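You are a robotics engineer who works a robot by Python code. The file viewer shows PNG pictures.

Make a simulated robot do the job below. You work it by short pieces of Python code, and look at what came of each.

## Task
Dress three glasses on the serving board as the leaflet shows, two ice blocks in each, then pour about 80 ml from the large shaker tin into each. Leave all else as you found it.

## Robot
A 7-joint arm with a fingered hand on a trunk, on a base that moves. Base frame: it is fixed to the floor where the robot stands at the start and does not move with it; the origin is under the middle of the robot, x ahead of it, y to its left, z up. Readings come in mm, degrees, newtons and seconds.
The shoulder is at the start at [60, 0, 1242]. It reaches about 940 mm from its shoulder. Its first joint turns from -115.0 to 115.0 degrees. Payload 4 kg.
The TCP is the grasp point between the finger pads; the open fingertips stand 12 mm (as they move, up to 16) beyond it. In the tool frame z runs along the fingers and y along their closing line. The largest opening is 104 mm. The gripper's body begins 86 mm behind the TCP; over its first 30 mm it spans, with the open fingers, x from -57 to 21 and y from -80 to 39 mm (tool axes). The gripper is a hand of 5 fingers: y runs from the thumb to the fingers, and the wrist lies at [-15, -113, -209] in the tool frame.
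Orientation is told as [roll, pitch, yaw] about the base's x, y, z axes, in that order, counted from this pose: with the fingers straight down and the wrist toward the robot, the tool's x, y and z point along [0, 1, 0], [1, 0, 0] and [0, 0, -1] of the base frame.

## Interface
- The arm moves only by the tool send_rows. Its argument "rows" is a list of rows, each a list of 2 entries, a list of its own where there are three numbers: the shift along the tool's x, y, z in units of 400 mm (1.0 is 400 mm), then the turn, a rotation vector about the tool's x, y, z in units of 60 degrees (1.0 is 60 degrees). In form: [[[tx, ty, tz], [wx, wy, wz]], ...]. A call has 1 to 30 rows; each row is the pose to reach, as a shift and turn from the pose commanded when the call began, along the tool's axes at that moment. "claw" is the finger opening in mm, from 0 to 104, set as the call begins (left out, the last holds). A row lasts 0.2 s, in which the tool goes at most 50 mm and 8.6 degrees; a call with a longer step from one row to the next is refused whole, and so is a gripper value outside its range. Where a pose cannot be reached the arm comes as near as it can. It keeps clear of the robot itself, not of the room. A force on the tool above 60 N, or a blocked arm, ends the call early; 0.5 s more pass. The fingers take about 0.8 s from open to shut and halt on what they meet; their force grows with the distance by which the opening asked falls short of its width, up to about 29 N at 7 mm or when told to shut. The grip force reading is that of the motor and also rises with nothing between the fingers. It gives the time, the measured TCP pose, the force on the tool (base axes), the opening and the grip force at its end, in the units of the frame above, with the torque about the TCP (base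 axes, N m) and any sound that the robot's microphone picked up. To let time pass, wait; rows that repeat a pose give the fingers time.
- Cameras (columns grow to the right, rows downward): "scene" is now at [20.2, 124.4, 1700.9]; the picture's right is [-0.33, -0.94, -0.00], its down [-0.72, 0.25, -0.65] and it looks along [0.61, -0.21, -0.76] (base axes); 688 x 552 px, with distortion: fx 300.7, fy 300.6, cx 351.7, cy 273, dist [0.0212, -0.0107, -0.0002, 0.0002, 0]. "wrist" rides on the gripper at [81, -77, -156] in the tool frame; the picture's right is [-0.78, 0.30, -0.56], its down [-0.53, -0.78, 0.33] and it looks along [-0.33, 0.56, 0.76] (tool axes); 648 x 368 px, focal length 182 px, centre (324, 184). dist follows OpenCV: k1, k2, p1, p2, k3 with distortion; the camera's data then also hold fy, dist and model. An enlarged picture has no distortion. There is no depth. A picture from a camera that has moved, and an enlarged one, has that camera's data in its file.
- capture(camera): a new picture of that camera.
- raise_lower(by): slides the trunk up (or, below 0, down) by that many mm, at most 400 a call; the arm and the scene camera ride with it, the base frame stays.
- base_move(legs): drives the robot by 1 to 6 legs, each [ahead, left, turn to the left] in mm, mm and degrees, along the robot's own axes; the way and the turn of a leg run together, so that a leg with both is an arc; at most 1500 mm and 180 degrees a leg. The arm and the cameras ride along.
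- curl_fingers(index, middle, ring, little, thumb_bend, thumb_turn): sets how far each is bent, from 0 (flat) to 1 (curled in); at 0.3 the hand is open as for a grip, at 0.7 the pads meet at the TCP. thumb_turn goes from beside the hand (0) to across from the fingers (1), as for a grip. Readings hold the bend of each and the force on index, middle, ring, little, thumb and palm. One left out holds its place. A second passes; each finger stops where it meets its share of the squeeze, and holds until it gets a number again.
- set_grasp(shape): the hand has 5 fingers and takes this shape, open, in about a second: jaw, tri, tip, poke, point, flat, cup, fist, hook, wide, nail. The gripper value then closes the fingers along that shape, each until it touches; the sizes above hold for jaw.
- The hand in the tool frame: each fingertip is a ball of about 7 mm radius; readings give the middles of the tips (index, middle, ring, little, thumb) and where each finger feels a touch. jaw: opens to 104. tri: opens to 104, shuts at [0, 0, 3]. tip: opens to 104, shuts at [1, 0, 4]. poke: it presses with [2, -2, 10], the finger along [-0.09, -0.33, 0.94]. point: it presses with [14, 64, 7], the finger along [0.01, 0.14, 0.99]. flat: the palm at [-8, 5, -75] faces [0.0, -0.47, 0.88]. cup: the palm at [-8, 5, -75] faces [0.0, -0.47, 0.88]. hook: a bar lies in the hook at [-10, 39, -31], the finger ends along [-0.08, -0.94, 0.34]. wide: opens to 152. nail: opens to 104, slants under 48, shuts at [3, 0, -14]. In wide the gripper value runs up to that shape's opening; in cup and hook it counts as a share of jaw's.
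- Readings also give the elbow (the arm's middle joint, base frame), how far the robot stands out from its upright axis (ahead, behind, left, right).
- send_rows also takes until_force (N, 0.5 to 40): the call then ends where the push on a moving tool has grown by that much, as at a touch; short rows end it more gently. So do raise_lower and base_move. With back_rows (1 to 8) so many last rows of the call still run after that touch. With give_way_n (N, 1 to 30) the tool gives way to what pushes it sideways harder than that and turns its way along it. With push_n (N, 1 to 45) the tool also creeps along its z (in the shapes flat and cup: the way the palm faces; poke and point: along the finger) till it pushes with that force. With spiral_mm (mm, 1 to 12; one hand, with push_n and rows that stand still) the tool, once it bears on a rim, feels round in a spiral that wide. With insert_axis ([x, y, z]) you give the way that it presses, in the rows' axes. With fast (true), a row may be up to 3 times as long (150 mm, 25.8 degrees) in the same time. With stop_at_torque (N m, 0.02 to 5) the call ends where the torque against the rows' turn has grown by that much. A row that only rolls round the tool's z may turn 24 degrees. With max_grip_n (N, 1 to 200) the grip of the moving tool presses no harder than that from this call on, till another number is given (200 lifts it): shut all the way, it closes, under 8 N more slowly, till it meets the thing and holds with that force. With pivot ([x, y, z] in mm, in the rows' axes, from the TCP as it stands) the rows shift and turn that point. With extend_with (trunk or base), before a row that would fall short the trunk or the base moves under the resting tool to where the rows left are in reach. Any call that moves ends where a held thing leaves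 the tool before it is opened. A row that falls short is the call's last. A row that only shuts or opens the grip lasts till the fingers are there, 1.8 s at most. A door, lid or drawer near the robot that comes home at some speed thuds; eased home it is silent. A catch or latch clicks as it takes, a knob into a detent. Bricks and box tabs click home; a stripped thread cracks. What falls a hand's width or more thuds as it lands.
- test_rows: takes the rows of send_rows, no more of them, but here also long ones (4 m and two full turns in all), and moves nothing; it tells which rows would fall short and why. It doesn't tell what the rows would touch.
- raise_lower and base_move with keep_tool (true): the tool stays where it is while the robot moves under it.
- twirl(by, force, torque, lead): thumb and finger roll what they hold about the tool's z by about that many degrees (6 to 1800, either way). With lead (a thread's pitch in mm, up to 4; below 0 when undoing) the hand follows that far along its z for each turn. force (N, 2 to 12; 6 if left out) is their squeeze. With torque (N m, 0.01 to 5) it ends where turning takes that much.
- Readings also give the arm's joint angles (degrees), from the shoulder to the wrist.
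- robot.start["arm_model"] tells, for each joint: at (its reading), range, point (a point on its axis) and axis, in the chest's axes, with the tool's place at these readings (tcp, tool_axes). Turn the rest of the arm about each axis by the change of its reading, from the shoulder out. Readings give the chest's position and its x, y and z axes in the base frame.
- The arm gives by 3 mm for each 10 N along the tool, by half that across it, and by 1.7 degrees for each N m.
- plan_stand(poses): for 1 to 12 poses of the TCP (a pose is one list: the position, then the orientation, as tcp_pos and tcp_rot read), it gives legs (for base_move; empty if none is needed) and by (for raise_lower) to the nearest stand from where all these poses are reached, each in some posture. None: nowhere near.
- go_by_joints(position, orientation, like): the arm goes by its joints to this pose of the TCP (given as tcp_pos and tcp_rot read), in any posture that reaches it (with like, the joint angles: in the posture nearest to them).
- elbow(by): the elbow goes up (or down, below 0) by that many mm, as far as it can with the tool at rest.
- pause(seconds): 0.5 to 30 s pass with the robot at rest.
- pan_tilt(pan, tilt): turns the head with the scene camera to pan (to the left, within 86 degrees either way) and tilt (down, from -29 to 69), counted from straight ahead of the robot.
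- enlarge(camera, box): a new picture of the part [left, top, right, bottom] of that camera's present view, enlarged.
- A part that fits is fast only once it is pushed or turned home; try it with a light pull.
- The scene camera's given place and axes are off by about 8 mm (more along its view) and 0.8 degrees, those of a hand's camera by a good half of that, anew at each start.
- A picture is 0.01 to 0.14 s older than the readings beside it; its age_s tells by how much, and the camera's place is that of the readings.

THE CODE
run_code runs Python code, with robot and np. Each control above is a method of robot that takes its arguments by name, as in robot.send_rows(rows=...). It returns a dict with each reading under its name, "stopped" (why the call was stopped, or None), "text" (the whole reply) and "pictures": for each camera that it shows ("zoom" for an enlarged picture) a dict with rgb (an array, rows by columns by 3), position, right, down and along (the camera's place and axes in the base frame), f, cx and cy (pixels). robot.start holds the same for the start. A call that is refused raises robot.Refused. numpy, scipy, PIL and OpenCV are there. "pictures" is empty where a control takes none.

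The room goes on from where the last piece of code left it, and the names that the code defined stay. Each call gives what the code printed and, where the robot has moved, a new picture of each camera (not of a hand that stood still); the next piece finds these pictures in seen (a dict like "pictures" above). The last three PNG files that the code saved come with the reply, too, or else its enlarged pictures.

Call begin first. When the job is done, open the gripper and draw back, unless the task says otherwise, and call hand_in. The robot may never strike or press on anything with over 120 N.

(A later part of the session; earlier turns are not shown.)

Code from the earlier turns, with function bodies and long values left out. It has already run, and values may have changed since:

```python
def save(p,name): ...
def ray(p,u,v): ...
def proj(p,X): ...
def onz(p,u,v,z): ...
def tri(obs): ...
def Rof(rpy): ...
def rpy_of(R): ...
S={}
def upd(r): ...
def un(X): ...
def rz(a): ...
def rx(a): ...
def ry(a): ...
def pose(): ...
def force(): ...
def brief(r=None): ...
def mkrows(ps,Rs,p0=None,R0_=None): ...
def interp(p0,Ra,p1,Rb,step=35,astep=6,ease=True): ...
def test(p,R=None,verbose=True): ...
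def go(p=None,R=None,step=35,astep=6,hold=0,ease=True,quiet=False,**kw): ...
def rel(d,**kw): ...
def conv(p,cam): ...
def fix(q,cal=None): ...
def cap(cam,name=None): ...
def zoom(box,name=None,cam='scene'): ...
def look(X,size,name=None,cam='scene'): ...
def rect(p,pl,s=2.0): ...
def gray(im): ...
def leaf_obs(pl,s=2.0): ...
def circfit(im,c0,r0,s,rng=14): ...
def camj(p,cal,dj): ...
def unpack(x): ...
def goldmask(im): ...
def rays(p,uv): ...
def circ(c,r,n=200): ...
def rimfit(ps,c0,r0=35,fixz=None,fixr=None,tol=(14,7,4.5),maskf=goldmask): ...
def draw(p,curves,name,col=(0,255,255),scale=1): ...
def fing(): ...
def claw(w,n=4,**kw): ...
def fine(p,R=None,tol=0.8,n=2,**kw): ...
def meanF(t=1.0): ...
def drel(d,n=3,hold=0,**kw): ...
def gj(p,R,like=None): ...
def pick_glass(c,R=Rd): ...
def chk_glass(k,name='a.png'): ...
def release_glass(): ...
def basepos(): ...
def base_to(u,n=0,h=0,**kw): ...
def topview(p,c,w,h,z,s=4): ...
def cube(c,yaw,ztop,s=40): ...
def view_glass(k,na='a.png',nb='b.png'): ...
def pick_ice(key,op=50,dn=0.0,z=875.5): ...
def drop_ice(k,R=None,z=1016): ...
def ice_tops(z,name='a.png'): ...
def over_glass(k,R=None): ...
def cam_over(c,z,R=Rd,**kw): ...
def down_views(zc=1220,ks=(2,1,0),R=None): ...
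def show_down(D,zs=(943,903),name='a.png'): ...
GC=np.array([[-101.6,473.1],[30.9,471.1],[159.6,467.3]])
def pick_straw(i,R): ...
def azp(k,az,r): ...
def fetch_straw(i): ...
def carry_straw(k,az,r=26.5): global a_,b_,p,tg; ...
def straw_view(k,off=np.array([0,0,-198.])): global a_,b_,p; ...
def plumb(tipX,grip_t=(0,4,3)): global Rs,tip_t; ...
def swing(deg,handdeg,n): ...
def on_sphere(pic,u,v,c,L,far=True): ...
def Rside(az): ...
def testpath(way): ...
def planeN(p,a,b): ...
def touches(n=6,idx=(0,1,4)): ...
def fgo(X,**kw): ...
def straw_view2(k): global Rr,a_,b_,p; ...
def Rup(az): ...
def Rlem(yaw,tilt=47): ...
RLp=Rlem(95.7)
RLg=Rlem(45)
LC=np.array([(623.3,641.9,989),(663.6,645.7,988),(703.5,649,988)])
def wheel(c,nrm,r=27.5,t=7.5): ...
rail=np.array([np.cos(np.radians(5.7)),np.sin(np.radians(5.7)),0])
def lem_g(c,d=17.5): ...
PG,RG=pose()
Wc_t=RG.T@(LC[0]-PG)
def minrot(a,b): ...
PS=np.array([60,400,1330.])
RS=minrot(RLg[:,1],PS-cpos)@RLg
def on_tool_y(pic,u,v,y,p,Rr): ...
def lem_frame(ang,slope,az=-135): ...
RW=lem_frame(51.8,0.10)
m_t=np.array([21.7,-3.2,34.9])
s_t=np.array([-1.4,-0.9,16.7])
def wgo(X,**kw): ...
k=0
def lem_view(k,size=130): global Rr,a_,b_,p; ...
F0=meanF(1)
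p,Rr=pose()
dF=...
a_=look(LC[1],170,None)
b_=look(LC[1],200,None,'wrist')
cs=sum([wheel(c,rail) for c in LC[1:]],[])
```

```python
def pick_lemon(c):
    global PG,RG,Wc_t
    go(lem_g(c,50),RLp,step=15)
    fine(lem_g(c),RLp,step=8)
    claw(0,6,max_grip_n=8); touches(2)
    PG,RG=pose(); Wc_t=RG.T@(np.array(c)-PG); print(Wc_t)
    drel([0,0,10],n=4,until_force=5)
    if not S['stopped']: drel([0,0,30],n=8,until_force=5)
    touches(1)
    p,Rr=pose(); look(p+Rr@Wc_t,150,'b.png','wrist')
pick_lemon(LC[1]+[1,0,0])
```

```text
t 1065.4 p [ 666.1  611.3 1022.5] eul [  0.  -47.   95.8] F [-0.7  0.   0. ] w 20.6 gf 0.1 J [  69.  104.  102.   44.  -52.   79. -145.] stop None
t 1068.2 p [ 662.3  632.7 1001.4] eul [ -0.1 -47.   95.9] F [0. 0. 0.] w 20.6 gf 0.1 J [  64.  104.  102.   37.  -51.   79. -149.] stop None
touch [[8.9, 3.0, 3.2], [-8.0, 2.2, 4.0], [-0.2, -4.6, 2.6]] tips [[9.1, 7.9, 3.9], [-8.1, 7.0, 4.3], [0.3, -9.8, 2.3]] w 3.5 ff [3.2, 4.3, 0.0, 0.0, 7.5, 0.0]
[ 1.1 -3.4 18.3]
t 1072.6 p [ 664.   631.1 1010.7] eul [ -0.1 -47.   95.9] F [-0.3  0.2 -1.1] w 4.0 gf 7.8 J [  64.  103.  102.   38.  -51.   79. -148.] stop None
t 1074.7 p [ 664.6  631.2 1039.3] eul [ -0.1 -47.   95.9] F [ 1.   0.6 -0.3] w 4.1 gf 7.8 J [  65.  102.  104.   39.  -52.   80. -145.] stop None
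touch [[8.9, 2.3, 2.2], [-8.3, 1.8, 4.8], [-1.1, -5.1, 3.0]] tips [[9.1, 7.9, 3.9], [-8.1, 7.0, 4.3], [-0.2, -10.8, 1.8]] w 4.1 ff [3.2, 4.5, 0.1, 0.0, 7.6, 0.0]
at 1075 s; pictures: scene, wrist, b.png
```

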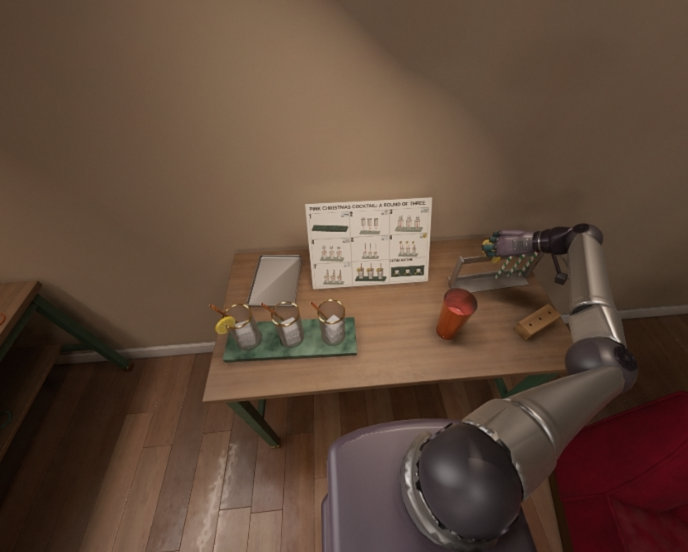

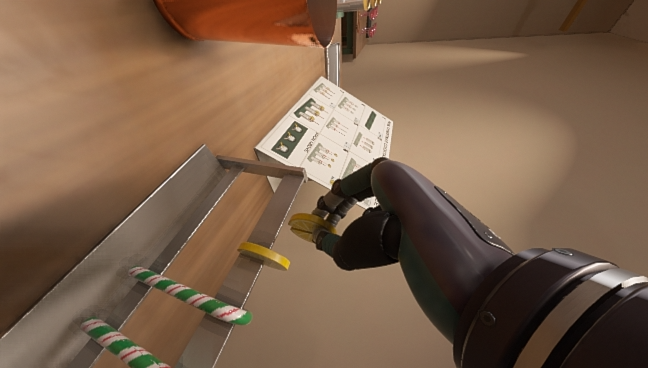

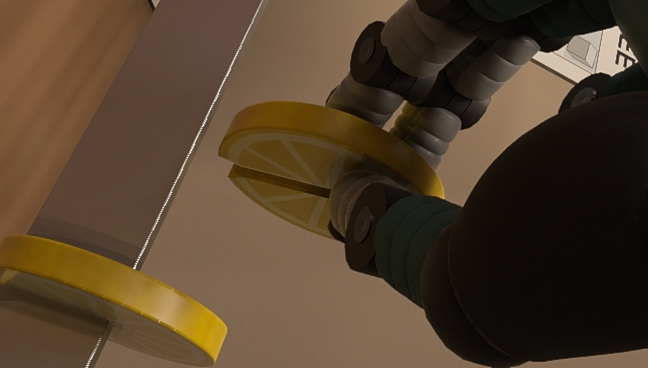

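```python
def show_lemon():
    global p,Rr,a_,b_
    go([650,590,1180],RLp,step=25); print(un(S['elbow']))
    go([400,480,1280],Rlem(70),step=30); print(un(S['elbow']))
    go(PS,RS,step=30); print(un(S['elbow']))
    p,Rr=pose(); a_=look(p+Rr@Wc_t,110,'a.png'); b_=look(p+Rr@Wc_t,120,'b.png','wrist'); touches(2)
show_lemon()
```

```text
t 1077.2 p [ 649.3  590.9 1181.9] eul [  0.9 -47.   95. ] F [-0.2  0.6  0.2] w 4.1 gf 7.8 J [  74.   90.  107.   55.  -47.   83. -129.] stop None
[ 660.1  140.2 1255.4]
t 1080.1 p [ 401.2  480.5 1278.4] eul [ -0.4 -47.3  70.3] F [ 0.7  0.7 -0.4] w 4.1 gf 7.7 J [ 98.  60. 110. 122. -59.  33. -56.] stop None
[ 622.6   -1.7 1434.7]
t 1084.8 p [  57.5  401.3 1329.1] eul [-60.3 -38.7  64.2] F [-0.8  0.3  0.3] w 3.2 gf 7.6 J [-26.  38.  48.  69. -62. 112.   9.] stop None
[ 226.4  235.3 1534.4]
touch [[8.9, 2.1, 4.0], [-7.7, 0.7, 4.2], [-1.4, -4.7, 3.0]] tips [[9.1, 7.9, 3.9], [-9.3, 6.0, 4.1], [-0.5, -10.7, 3.0]] w 3.2 ff [2.6, 4.2, 0.1, 0.0, 6.8, 0.0]
at 1086 s; pictures: scene, wrist, a.png, b.png
```

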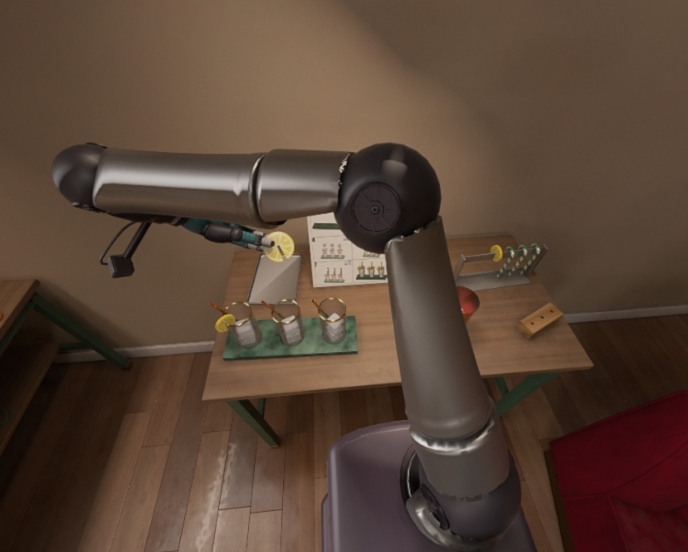

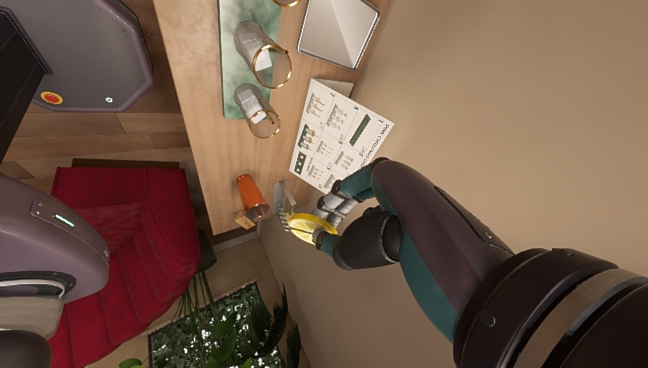

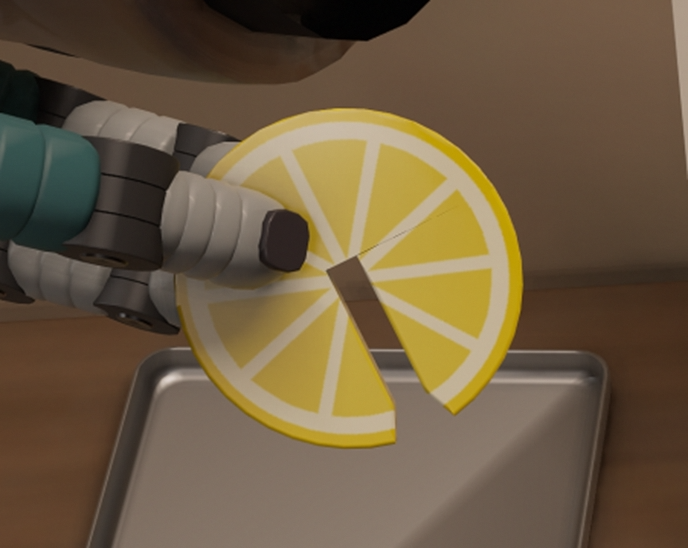

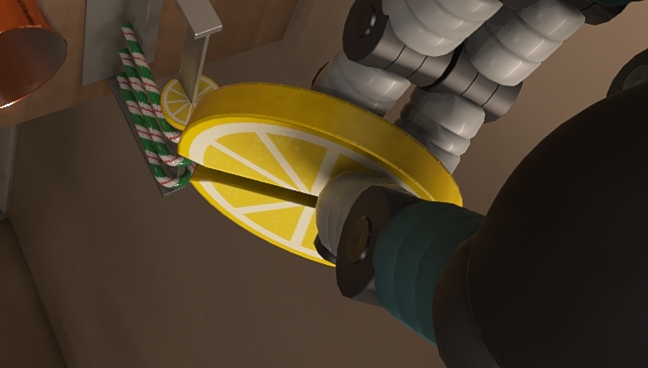

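```python
def lem_meas(pts,wp):
    global m_t,s_t,RW
    Q=[]
    for (u,v),(u2,v2) in zip(pts[4:6],wp):
        X,res=tri([(a_,u,v),(b_,u2,v2)]); Q.append(Rr.T@(X-p)); print(Q[-1].round(1),res.round(1))
    T=np.array(S['touch'][:2],float); th=np.array(S['touch'][4],float)
    # plane of the near face: y = a + b x + c z
    rowsA=[[1,q[0],q[2]] for q in Q]+[[1,th[0],th[2]]]+[[1,t[0],t[2]] for t in T]
    ys=[q[1] for q in Q]+[th[1]]+[t[1]-6.8 for t in T]
    co=np.linalg.lstsq(np.array(rowsA),np.array(ys),rcond=None)[0]; print('plane',np.round(co,3).tolist())
    nW=np.array([-co[1],1,-co[2]]); 
    P_=[]
    for u,v in pts:
        o,d=ray(a_,u,v); o=Rr.T@(o-p); d=Rr.T@d; P_.append(o+d*(co[0]-nW@o)/(nW@d))
    nW/=np.linalg.norm(nW)
    s_t=(P_[0]+P_[1])/2+3.5*nW; m_t=(P_[4]+P_[5])/2+3.5*nW; dW=(m_t-s_t); print('len',np.linalg.norm(dW).round(1),'m',m_t,'s',s_t,'ang',np.degrees(np.arctan2(dW[0],dW[2])).round(1)); dW/=np.linalg.norm(dW)
    a=np.radians(135); nT=np.array([np.cos(a),np.sin(a),0]); dT=np.array([0,0,-1.])
    RW=np.c_[nT,dT,np.cross(nT,dT)]@np.c_[nW,dW,np.cross(nW,dW)].T; print(RW.round(2))
lem_meas([(326,270),(356,255),(394,403),(423,390),(394,443),(453,415)],[(178,153),(190,180)])
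k=1
testpath([(np.array([*azp(k,-135,37),1130])-RW@m_t,RW),(np.array([*azp(k,-135,37),970])-RW@m_t,RW)])
wgo([*azp(k,-135,50),1130],step=25); print(un(S['elbow']))
wgo([*azp(k,-135,50),1050],step=15)
wgo([*azp(k,-135,37),1012],step=8,hold=1)
lem_view(k)
```

```text
[24.7 -6.4 32.8] [0. 0.]
[17.8 -7.3 40.5] [0.1 0.1]
plane [-4.769, 0.065, -0.094]
len 29.3 m [21.  -3.4 37. ] s [-0.9 -2.9 17.4] ang 48.2
[[-0.4 -0.8  0.5]
 [-0.5  0.6  0.6]
 [-0.8  0.  -0.7]]
5 every row is in reach
fingertips at the last pose, as now bent (base frame): [[281.0, 338.0, 1002.0], [293.0, 337.0, 1016.0], [254.0, 318.0, 1074.0], [258.0, 318.0, 1086.0], [289.0, 320.0, 1009.0]]
t 1088.5 p [ -14.3  426.  1172. ] eul [  1.4 -48.2  50.2] F [-0.3  0.1 -0.2] w 2.5 gf 7.6 J [ -26.   31.   41.  112. -102.   59.   63.] stop None
[ 244.3  204.1 1556.9]
t 1090.6 p [ -14.1  427.8 1088.9] eul [  1.2 -48.3  50.9] F [ 0.6 -0.   0.3] w 1.8 gf 8.0 J [ -30.   43.   36.  112. -114.   62.   75.] stop None
t 1092.5 p [  -7.4  436.4 1051.8] eul [  1.2 -48.3  50.4] F [0.4 0.4 0. ] w 0.8 gf 7.7 J [ -30.   48.   34.  112. -119.   64.   79.] stop None
mouth r 37.7 z 1011.5
at 1093 s; pictures: scene, wrist, a.png, b.png
```

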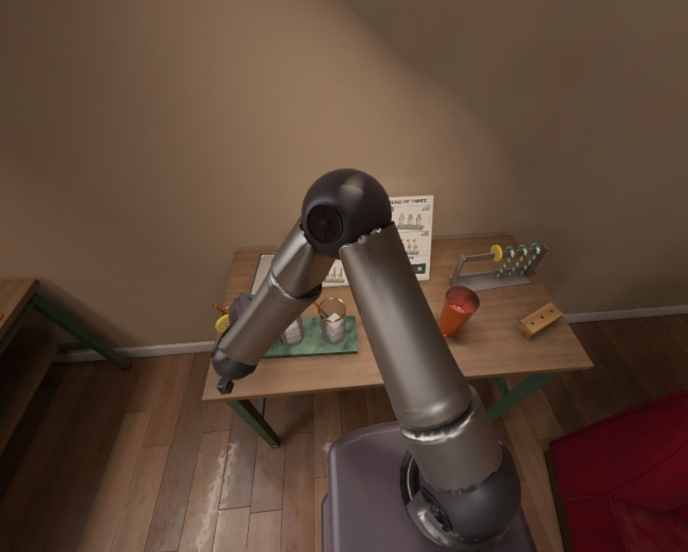

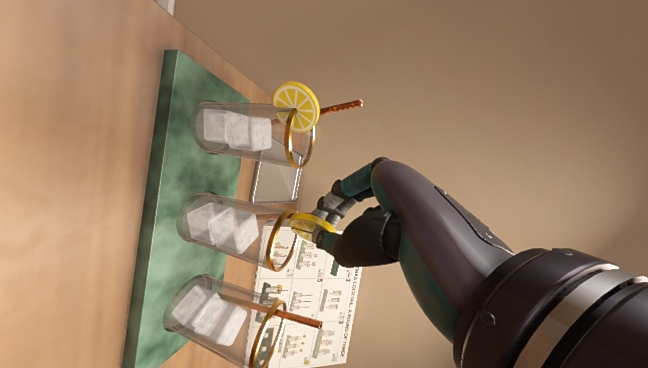

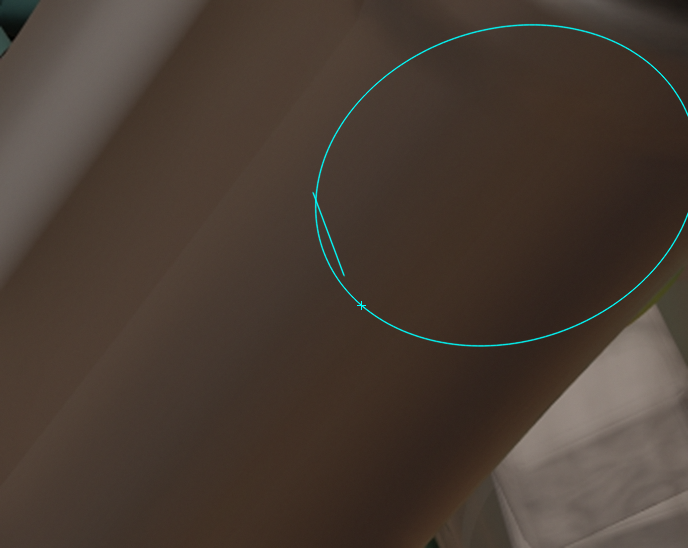

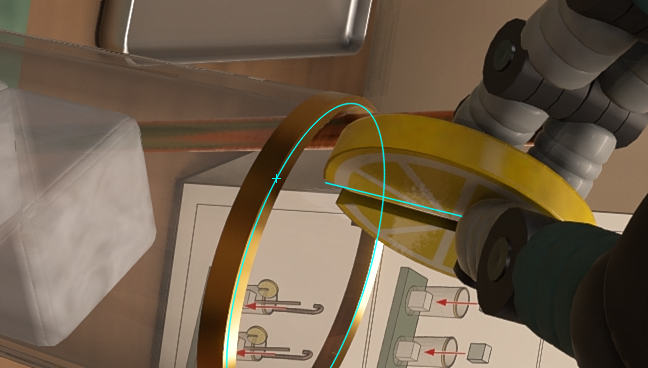

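```python
def lem_to(k,r,z,**kw):
    p,Rr=pose(); M=p+Rr@m_t; dd=np.r_[azp(k,-135,r)-M[:2],z-M[2]]
    drel(dd,n=max(2,int(np.linalg.norm(dd)/1.6)),hold=1,**kw)
    p,Rr=pose(); M=p+Rr@m_t; print('  mouth r',np.linalg.norm(M[:2]-GC[k]).round(1),'z',M[2].round(1))
lem_to(k,36.7,1004); F0=meanF(1.5)
lem_to(k,36.7,992,until_force=3); print('dF',meanF(1)-F0)
lem_view(k)
```

```text
t 1093.8 p [  -5.4  434.8 1046.1] eul [  1.2 -48.3  50.4] F [ 0.3 -0.1  0.1] w 0.8 gf 8.0 J [ -30.   49.   34.  112. -120.   64.   80.] stop None
  mouth r 37.5 z 1005.8
t 1097.3 p [  -4.8  435.9 1031.6] eul [  1.1 -48.3  50.5] F [-0.6  0.1 -0.4] w 1.7 gf 8.0 J [ -30.   52.   33.  111. -121.   65.   82.] stop None
  mouth r 36.2 z 991.3
dF [-0.3 -0.1 -0.1]
mouth r 36.1 z 991.2
at 1098 s; pictures: scene, wrist, a.png, b.png
```

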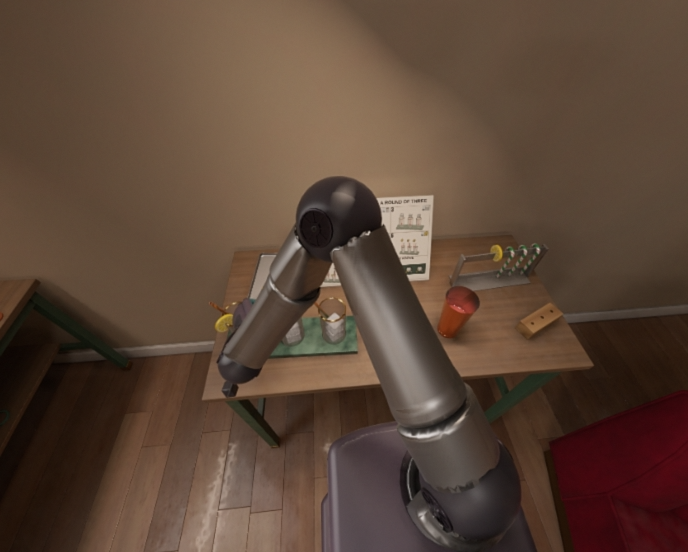

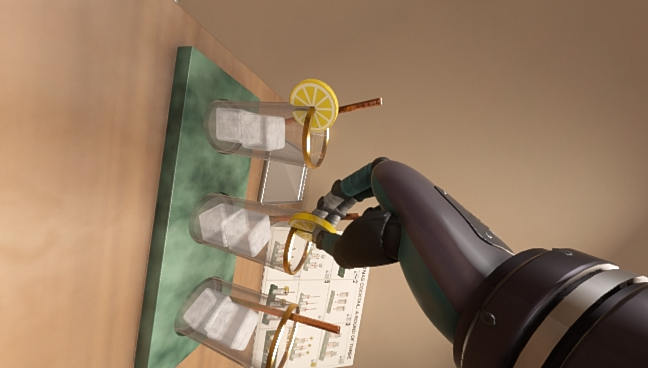

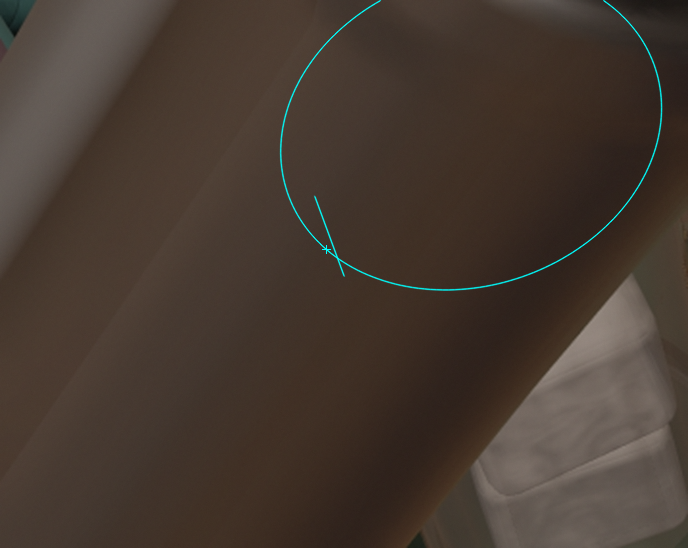

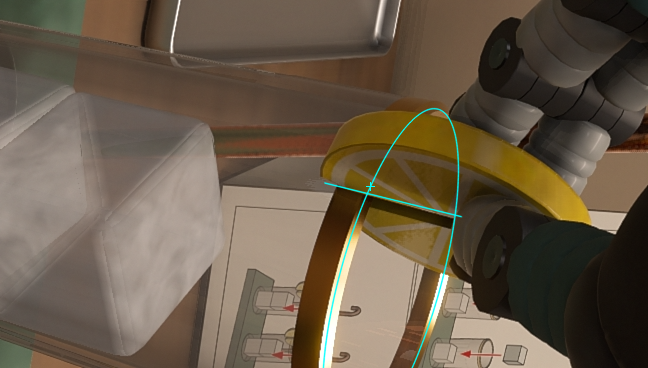

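```python
def lem_seat(k):
    lem_to(k,36.5,975,until_force=2.5); dF=meanF(1)-F0; print('dF',dF)
    for i in range(5):
        if dF[2]>0.8: break
        drel([0,0,-1.4],n=2,hold=1); dF=meanF(1)-F0; print('dF',dF)
    p,Rr=pose(); z=(p+Rr@m_t)[2]; print('mouth z',z)
    return z
z=lem_seat(k)
if z<974.5:
    claw(20,5); fing(); look([*azp(k,-135,37),1000],130,'c.png','wrist')
    drel(-RW[:,2]*25,n=6); drel(-RW[:,2]*40+[0,0,20],n=6)
look([*azp(k,-135,37),1000],200,'b.png','wrist')
```

```text
t 1100.7 p [  -7.   437.1 1016.6] eul [  1.1 -48.3  50.5] F [ 0.4 -0.2  1.2] w 1.7 gf 8.3 J [ -31.   54.   32.  110. -123.   65.   83.] stop None
  mouth r 37.0 z 976.3
dF [ 0.1 -0.1 -0.3]
t 1102.3 p [  -5.8  437.7 1013.6] eul [  1.2 -48.3  50.4] F [0.4 0.3 0.6] w 1.7 gf 7.6 J [ -31.   54.   32.  110. -123.   66.   84.] stop None
dF [ 0.3  0.1 -0.3]
t 1104.3 p [  -6.3  437.4 1013.3] eul [  1.2 -48.3  50.4] F [ 0.1  0.1 -0.5] w 1.7 gf 7.4 J [ -31.   55.   32.  110. -124.   65.   84.] stop None
dF [ 0.2 -0.  -0. ]
t 1106.1 p [  -6.   437.3 1012.8] eul [  1.2 -48.3  50.4] F [-0.2 -0.1 -0.5] w 1.6 gf 7.7 J [ -31.   55.   32.  110. -124.   65.   84.] stop None
dF [ 0.3  0.1 -0.5]
t 1107.9 p [  -4.8  437.3 1012.1] eul [  1.2 -48.4  50.3] F [-0.1 -0.6  2. ] w 1.6 gf 7.8 J [ -31.   55.   31.  110. -124.   66.   84.] stop None
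dF [ 0.1 -0.2  2.5]
mouth z 971.6319987012184
{'gripper_width': 20.0, 'finger_force': 0.1, 'shape': 'tri', 'bend': [0.62, 0.62, 0.95, 0.96, 0.62, 1.0], 'finger forces': [0.0, 0.0, 0.0, 0.0, 0.0, 0.0], 'fingertips': [[8.8, 17.7, 3.8], [-8.8, 17.0, 3.7], [-25.0, -7.7, -55.4], [-36.8, -7.7, -62.4], [0.0, -18.3, 2.7]]}
t 1112.4 p [ -17.3  422.8 1028.2] eul [  1.1 -48.3  50.5] F [-0.1  0.1  0.4] w 20.0 gf 0.1 J [ -33.   53.   33.  110. -120.   67.   82.] stop None
t 1114.0 p [ -37.8  399.2 1074.3] eul [  1.2 -48.3  50.5] F [-0.3 -0.8 -0.5] w 20.0 gf 0.2 J [ -35.   46.   37.  110. -112.   67.   77.] stop None
at 1114 s; pictures: scene, wrist, c.png, b.png
```

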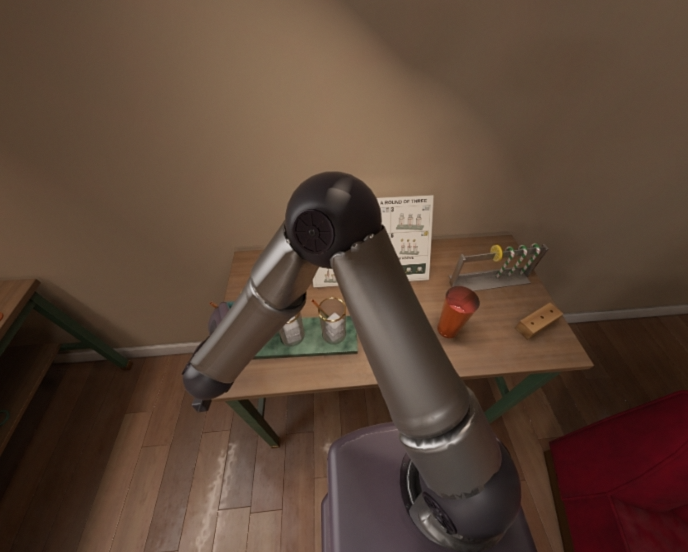

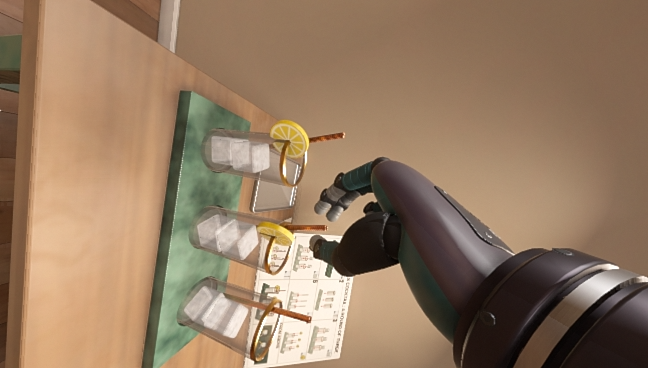

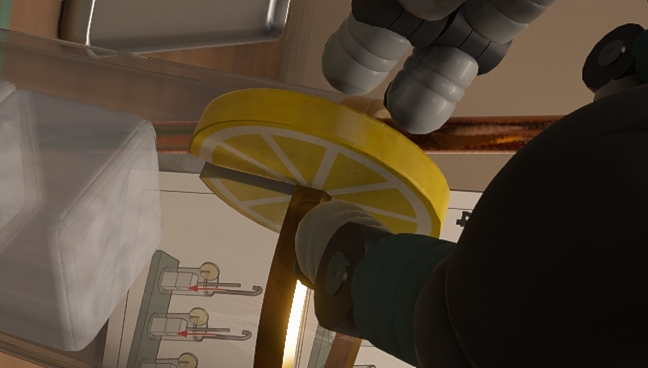

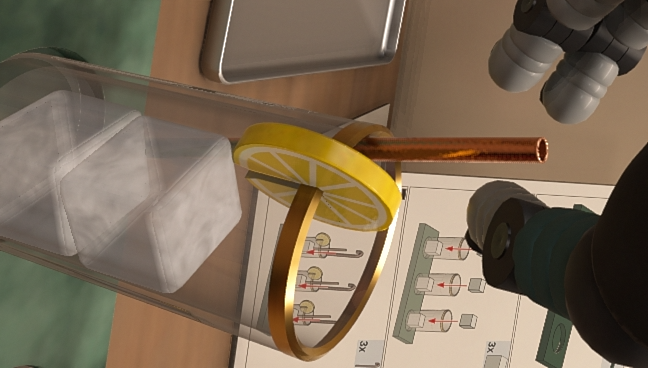

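```python
go([-30,390,1230],RLg,step=30)
testpath([([400,480,1270],Rlem(70)),([690,540,1180],RLp),(lem_g(LC[2],75),RLp),(lem_g(LC[2]),RLp)])
go([400,480,1270],Rlem(70),step=40); print(un(S['elbow']))
look([30,470,980],420,'c.png')
go([690,540,1180],RLp,step=35); print(un(S['elbow']))
go(lem_g(LC[2],75)+[0,0,15],RLp,step=25)
a_=look(LC[2],170,None); b_=look(LC[2],200,None,'wrist')
cs=sum([wheel(c,rail) for c in LC[2:]],[])
draw(a_,cs,'a.png'); draw(b_,cs,'b.png')
```

```text
t 1116.2 p [ -27.3  389.2 1228.3] eul [  0.  -47.2  44.8] F [ 0.1 -0.4  0. ] w 20.0 gf 0.2 J [-28.  27.  47. 105. -87.  69.  55.] stop None
  !! off by 3.3 0.3
10 every row is in reach
fingertips at the last pose, as now bent (base frame): [[933.0, 21.0, 989.0], [940.0, 31.0, 1001.0], [941.0, -9.0, 1054.0], [944.0, -7.0, 1067.0], [964.0, 5.0, 996.0]]
t 1120.5 p [ 399.   480.7 1271.2] eul [  0.3 -46.9  69.7] F [ 0.3 -0.1  1.1] w 20.0 gf 0.1 J [ -65.   -7.  -88.  122. -113.  -38.   20.] stop None
[ 358.6   24.9 1606.3]
t 1121.9 p [ 485.1  498.1 1243.5] eul [  0.  -47.   77.7] F [ 0.8 -0.5  0.5] w 20.0 gf 0.1 J [-111.  -18. -146.  109. -120.  -52.   10.] stop None
  !! off by 218.6 18.0
  >> ['out of reach, approached as far as the arm can: row 4 (row 4: joint 1, 2, 3 at its end (1 is at the shoulder); short by 13.0 mm and 1.0 degrees)']
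[ 423.5   78.5 1590.9]
t 1122.1 p [ 485.2  498.3 1243.3] eul [ -0.1 -47.   77.8] F [-0.7 -0.5  0.8] w 20.0 gf 0.1 J [-111.  -18. -146.  109. -120.  -52.   10.] stop None
  !! off by 307.6 18.1
  >> ['out of reach, approached as far as the arm can: row 1 (row 1: joint 1, 2, 3 at its end (1 is at the shoulder); short by 7.0 mm and 0.0 degrees)']
at 1122 s; pictures: scene, wrist, c.png, a.png, b.png
```

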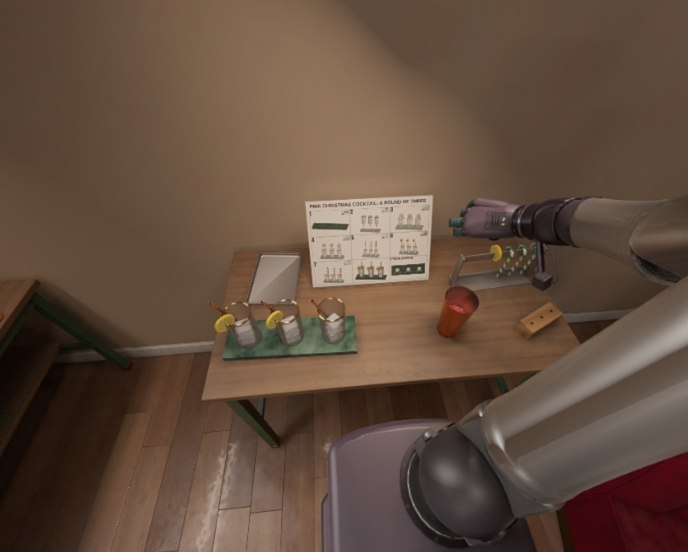

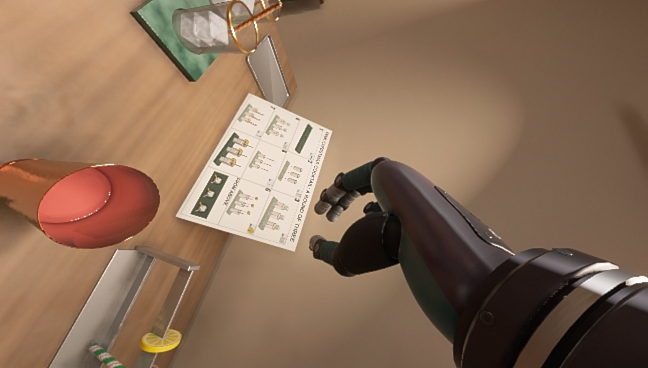

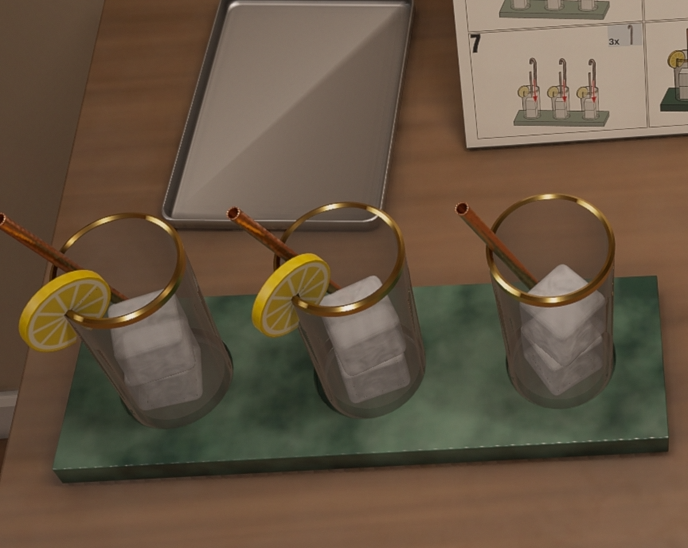

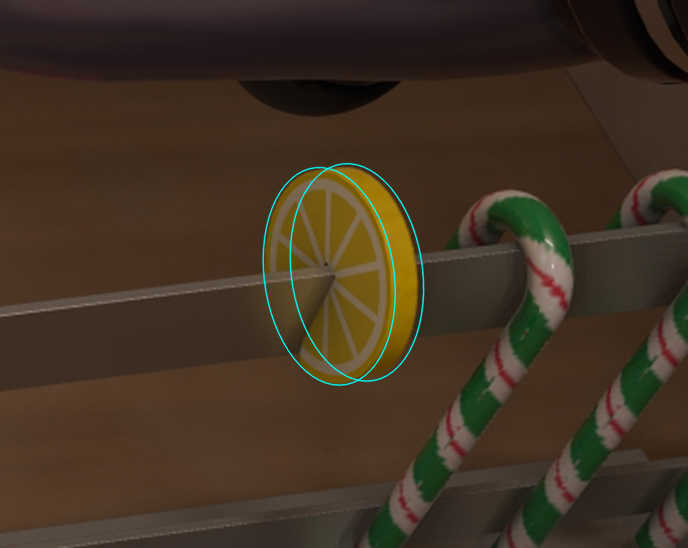

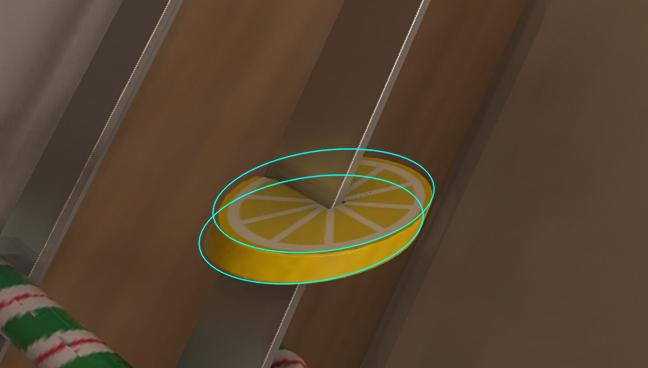

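```python
_go=go
class Short(Exception): pass
def go(p=None,R=None,**kw):
    r=_go(p,R,**kw)
    if 'out of reach' in r['text']: raise Short('fell short')
    return r
go([470,480,1300],pose()[1],step=20)
gj([600,500,1300],RLp,like=[85,70,100,85,-45,75,-110]); print(un(S['elbow']))
```

```text
t 1123.8 p [ 470.6  479.5 1299.1] eul [ -0.1 -47.   77.7] F [-0.5  0.5 -0.5] w 20.0 gf 0.1 J [ -96.  -10. -130.  109. -123.  -57.   19.] stop None
t 1132.2 p [ 600.7  500.4 1300. ] eul [ -0.3 -47.   95.9] F [-0.2  0.4  0. ] w 20.0 gf 0.1 J [  89.   78.  108.   75.  -34.   80. -118.] stop None
[ 665.8   48.2 1332.9]
at 1132 s; pictures: scene, wrist
```

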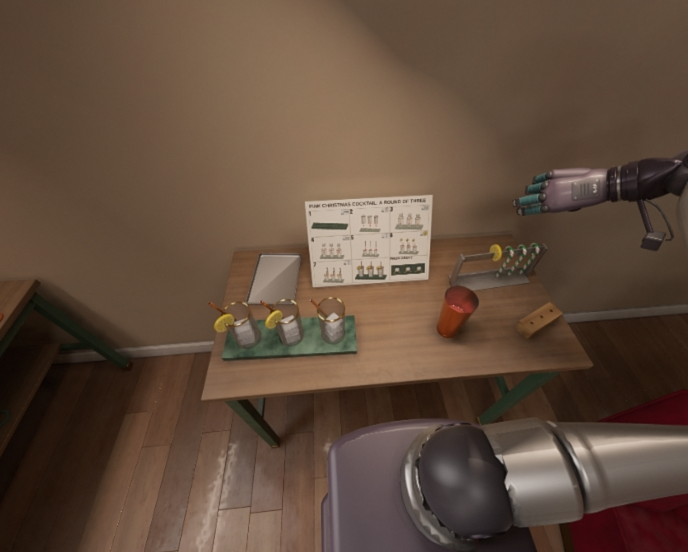

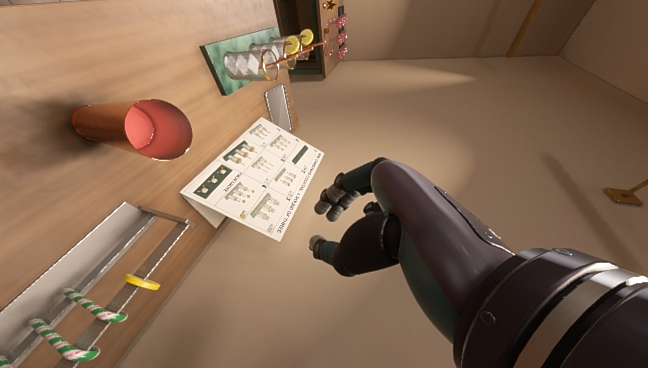

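```python
testpath([([690,540,1180],RLp),(lem_g(LC[2],75),RLp),(lem_g(LC[2]),RLp)])
go([690,540,1180],RLp,step=30); go(lem_g(LC[2],75)+[0,0,15],RLp,step=25); print(un(S['elbow']))
b_=look(LC[2],200,None,'wrist'); draw(b_,wheel(LC[2],rail),'a.png')
pick_lemon(LC[2]+[0.7,0,0])
```

```text
5 every row is in reach
fingertips at the last pose, as now bent (base frame): [[931.0, 19.0, 990.0], [938.0, 29.0, 1003.0], [939.0, -11.0, 1055.0], [942.0, -10.0, 1068.0], [963.0, 3.0, 997.0]]
t 1134.4 p [ 690.1  540.  1180.2] eul [  0.1 -46.9  95.8] F [-0.6  0.7 -0.7] w 20.0 gf 0.1 J [  81.   87.  101.   56.  -39.   85. -135.] stop None
t 1136.4 p [ 704.   594.4 1052.4] eul [  0.3 -47.   95.6] F [ 0.2 -0.6  0. ] w 20.0 gf 0.1 J [  69.   96.   95.   38.  -41.   84. -148.] stop None
  !! off by 4.3 0.2
[ 648.5  164.4 1215.2]
t 1137.8 p [ 709.6  612.  1022.3] eul [  0.3 -46.9  95. ] F [ 0.2 -0.1  0.2] w 20.0 gf 0.3 J [  64.   98.   94.   29.  -40.   84. -153.] stop None
t 1142.1 p [705.  634.3 999.5] eul [  0.3 -46.9  95.7] F [-0.7 -0.4  0.3] w 20.0 gf 0.0 J [  55.   99.   94.   15.  -39.   88. -158.] stop None
touch [[9.2, 2.9, 3.8], [-7.8, 2.0, 4.1], [0.4, -4.9, 3.4]] tips [[9.0, 8.5, 3.6], [-7.8, 6.1, 4.2], [0.3, -9.5, 3.4]] w 1.2 ff [3.6, 4.6, 0.0, 0.0, 8.1, 0.0]
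[-1.6 -0.9 18.8]
t 1146.5 p [ 704.9  634.1 1008.9] eul [  0.3 -46.9  95.8] F [ 0.6  0.  -1. ] w 1.2 gf 7.9 J [  56.   98.   94.   17.  -39.   87. -157.] stop None
t 1148.7 p [ 704.5  634.2 1040. ] eul [  0.3 -46.9  95.7] F [ 0.3 -0.2 -0.2] w 1.2 gf 7.6 J [  58.   96.   94.   20.  -38.   87. -154.] stop None
touch [[9.4, 1.3, 3.2], [-7.7, 1.6, 3.5], [0.1, -4.3, 2.7]] tips [[8.8, 6.7, 4.3], [-7.8, 6.1, 4.2], [0.3, -9.5, 3.4]] w 2.6 ff [3.8, 4.2, 0.1, 0.0, 8.0, 0.0]
at 1149 s; pictures: scene, wrist, a.png, b.png
```

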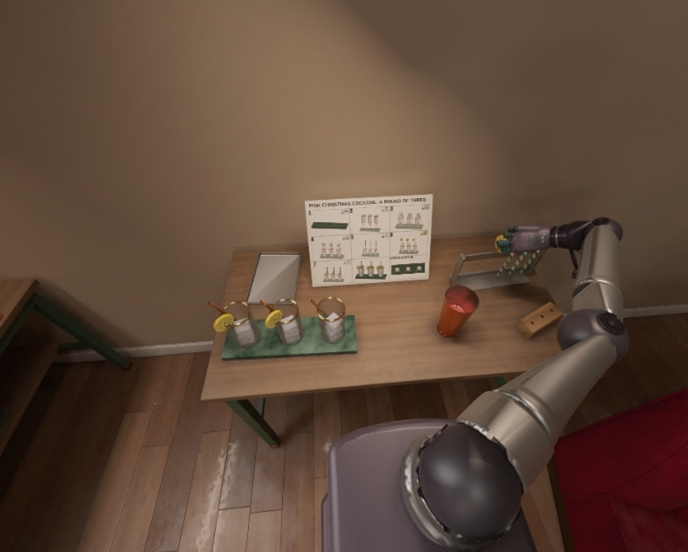

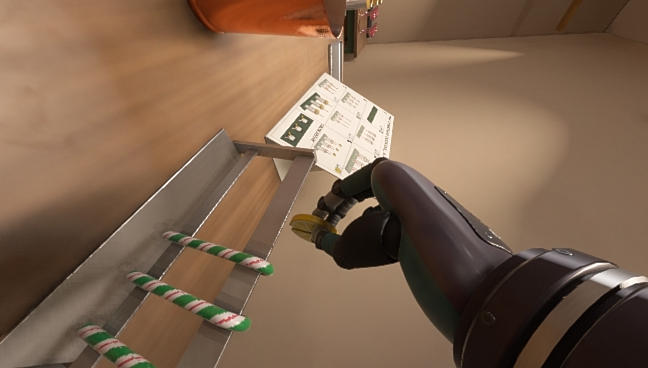

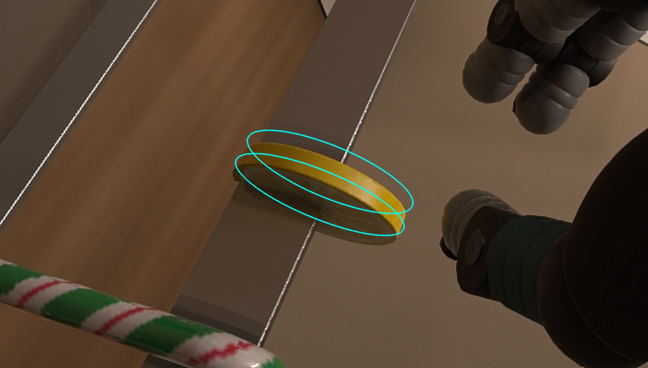

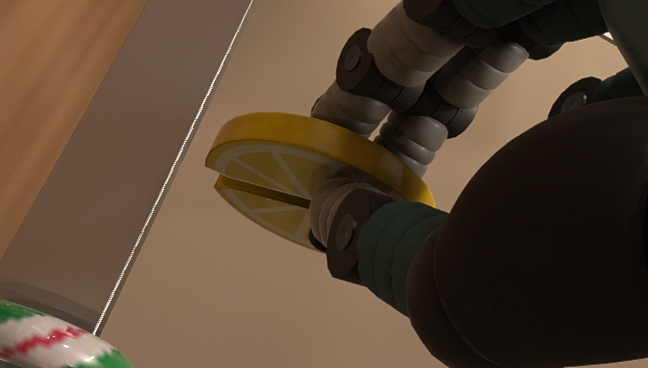

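```python
show_lemon()
```

```text
t 1151.4 p [ 648.6  592.2 1180.5] eul [ -0.1 -46.9  96. ] F [ 0.3  0.4 -0.3] w 0.1 gf 8.4 J [  74.   86.   99.   55.  -39.   80. -132.] stop None
[ 657.4  135.9 1276.5]
t 1154.9 p [ 399.6  479.9 1278.7] eul [ -0.4 -47.   70.1] F [ 0.2 -0.2 -0.6] w 0.1 gf 7.8 J [101.  52. 107. 121. -45.  26. -66.] stop None
[ 592.6  -10.3 1475.4]
t 1160.0 p [  60.3  400.2 1327.3] eul [-59.9 -39.1  64.1] F [-0.   0.6  0.2] w 0.2 gf 8.2 J [-26.  38.  49.  70. -63. 112.  10.] stop None
[ 230.2  234.9 1532.9]
touch [[8.2, 2.6, 4.0], [-8.4, 1.5, 4.3], [-0.8, -4.5, 4.0]] tips [[7.7, 7.8, 4.0], [-8.3, 6.6, 5.6], [-0.8, -10.1, 3.2]] w 0.3 ff [3.7, 4.4, 0.0, 0.0, 8.0, 0.0]
at 1161 s; pictures: scene, wrist, a.png, b.png
```

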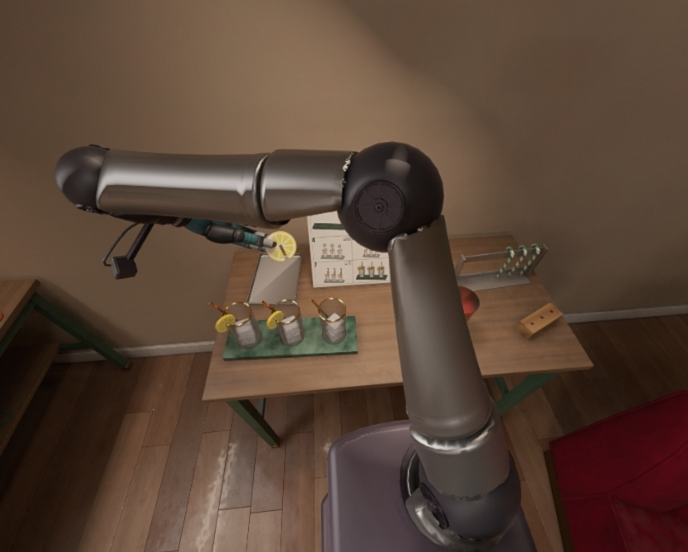

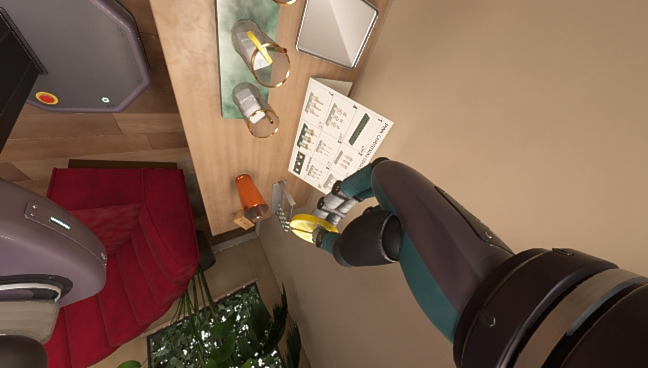

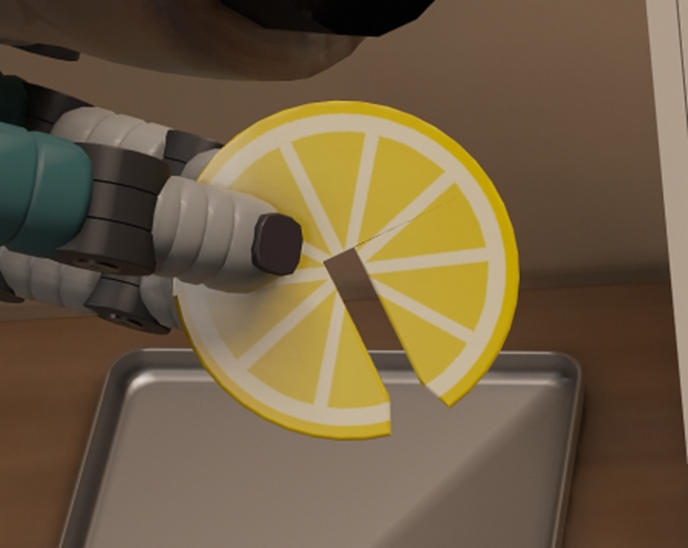

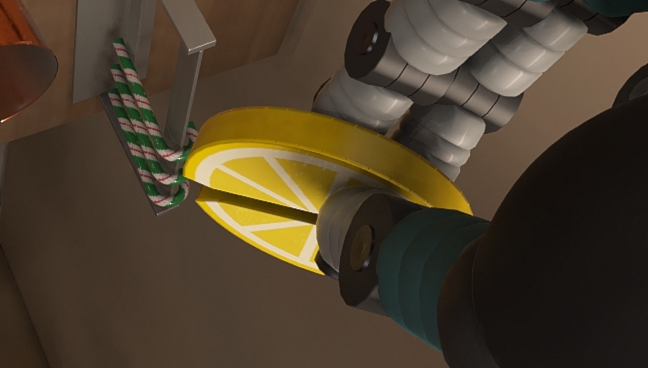

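```python
lem_meas([(324,262),(354,248),(389,396),(420,381),(390,433),(448,406)],[(183,174),(195,200)])
k=2
testpath([(np.array([*azp(k,-135,50),1130])-RW@m_t,RW),(np.array([*azp(k,-135,37),970])-RW@m_t,RW)])
wgo([*azp(k,-135,50),1130],step=25); print(un(S['elbow']))
wgo([*azp(k,-135,50),1050],step=15)
wgo([*azp(k,-135,37),1012],step=8,hold=1)
lem_view(k)
```

```text
[20.5 -7.4 32.1] [0.2 0.2]
[13.8 -8.2 39.6] [0.3 0.3]
plane [-4.354, 0.052, -0.12]
len 28.8 m [17.2 -4.3 36.4] s [-4.4 -3.1 17.4] ang 48.7
[[-0.4 -0.8  0.4]
 [-0.5  0.6  0.6]
 [-0.8  0.  -0.7]]
5 every row is in reach
fingertips at the last pose, as now bent (base frame): [[372.0, 250.0, 1001.0], [383.0, 251.0, 1012.0], [346.0, 230.0, 1071.0], [349.0, 230.0, 1083.0], [379.0, 233.0, 1007.0]]
t 1164.0 p [ 111.6  422.  1169.3] eul [  3.5 -48.9  49.3] F [ 0.  -0.6 -0.1] w 0.3 gf 8.3 J [  -8.   17.   43.  132. -115.   47.   76.] stop None
[ 304.9  143.6 1590.1]
t 1166.2 p [ 112.6  418.6 1085.9] eul [  3.3 -48.2  49.4] F [ 0.4 -0.9 -0.5] w 0.4 gf 8.2 J [ -12.   36.   39.  133. -130.   61.   88.] stop None
t 1168.0 p [ 121.2  430.8 1050.8] eul [  3.8 -48.5  49.5] F [-0.4  0.9 -1.3] w 1.1 gf 7.5 J [ -12.   44.   35.  132. -139.   65.   92.] stop None
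mouth r 36.9 z 1013.7
at 1168 s; pictures: scene, wrist, a.png, b.png
```

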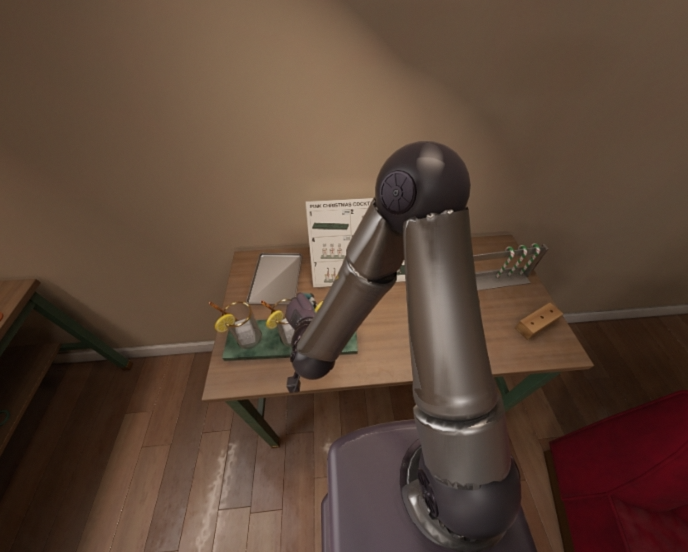

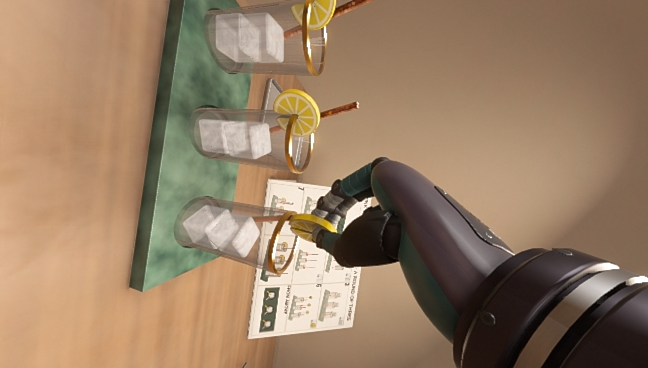

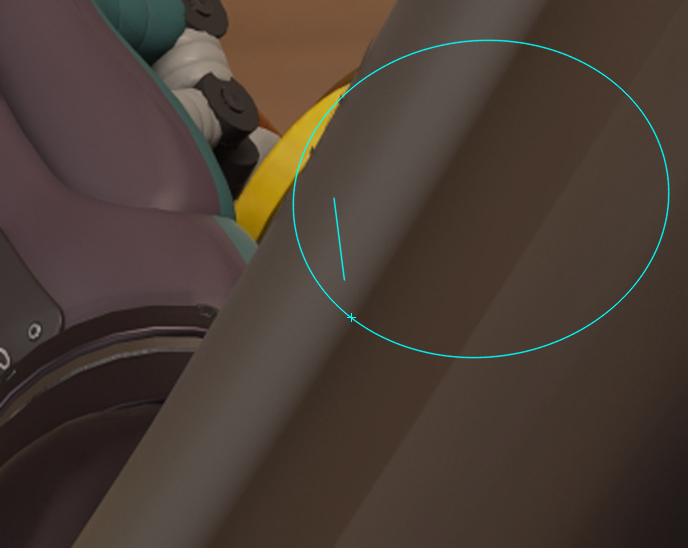

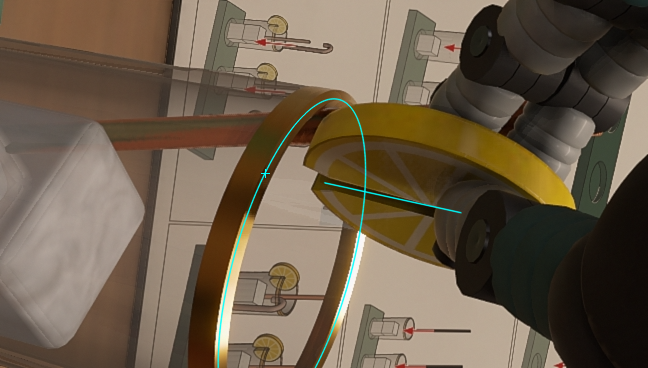

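```python
m_t=m_t+[1.8,2,0.7]; s_t=s_t+[1.8,1,0.7]
lem_to(k,36.7,1005); F0=meanF(1.5)
lem_to(k,36.7,992,until_force=3); print('dF',meanF(1)-F0)
lem_view(k)
```

```text
t 1169.2 p [ 121.2  430.7 1043.5] eul [  3.8 -48.5  49.6] F [ 0.1 -0.1 -0.1] w 1.1 gf 7.7 J [ -12.   45.   35.  132. -140.   66.   93.] stop None
  mouth r 37.9 z 1004.7
t 1172.7 p [ 125.8  429.7 1031. ] eul [  3.8 -48.5  49.5] F [-0.   0.6  0.1] w 2.1 gf 8.1 J [ -12.   48.   34.  132. -142.   68.   94.] stop None
  mouth r 35.3 z 992.2
dF [ 0.1  0.3 -0.2]
mouth r 35.3 z 992.1
at 1174 s; pictures: scene, wrist, a.png, b.png
```

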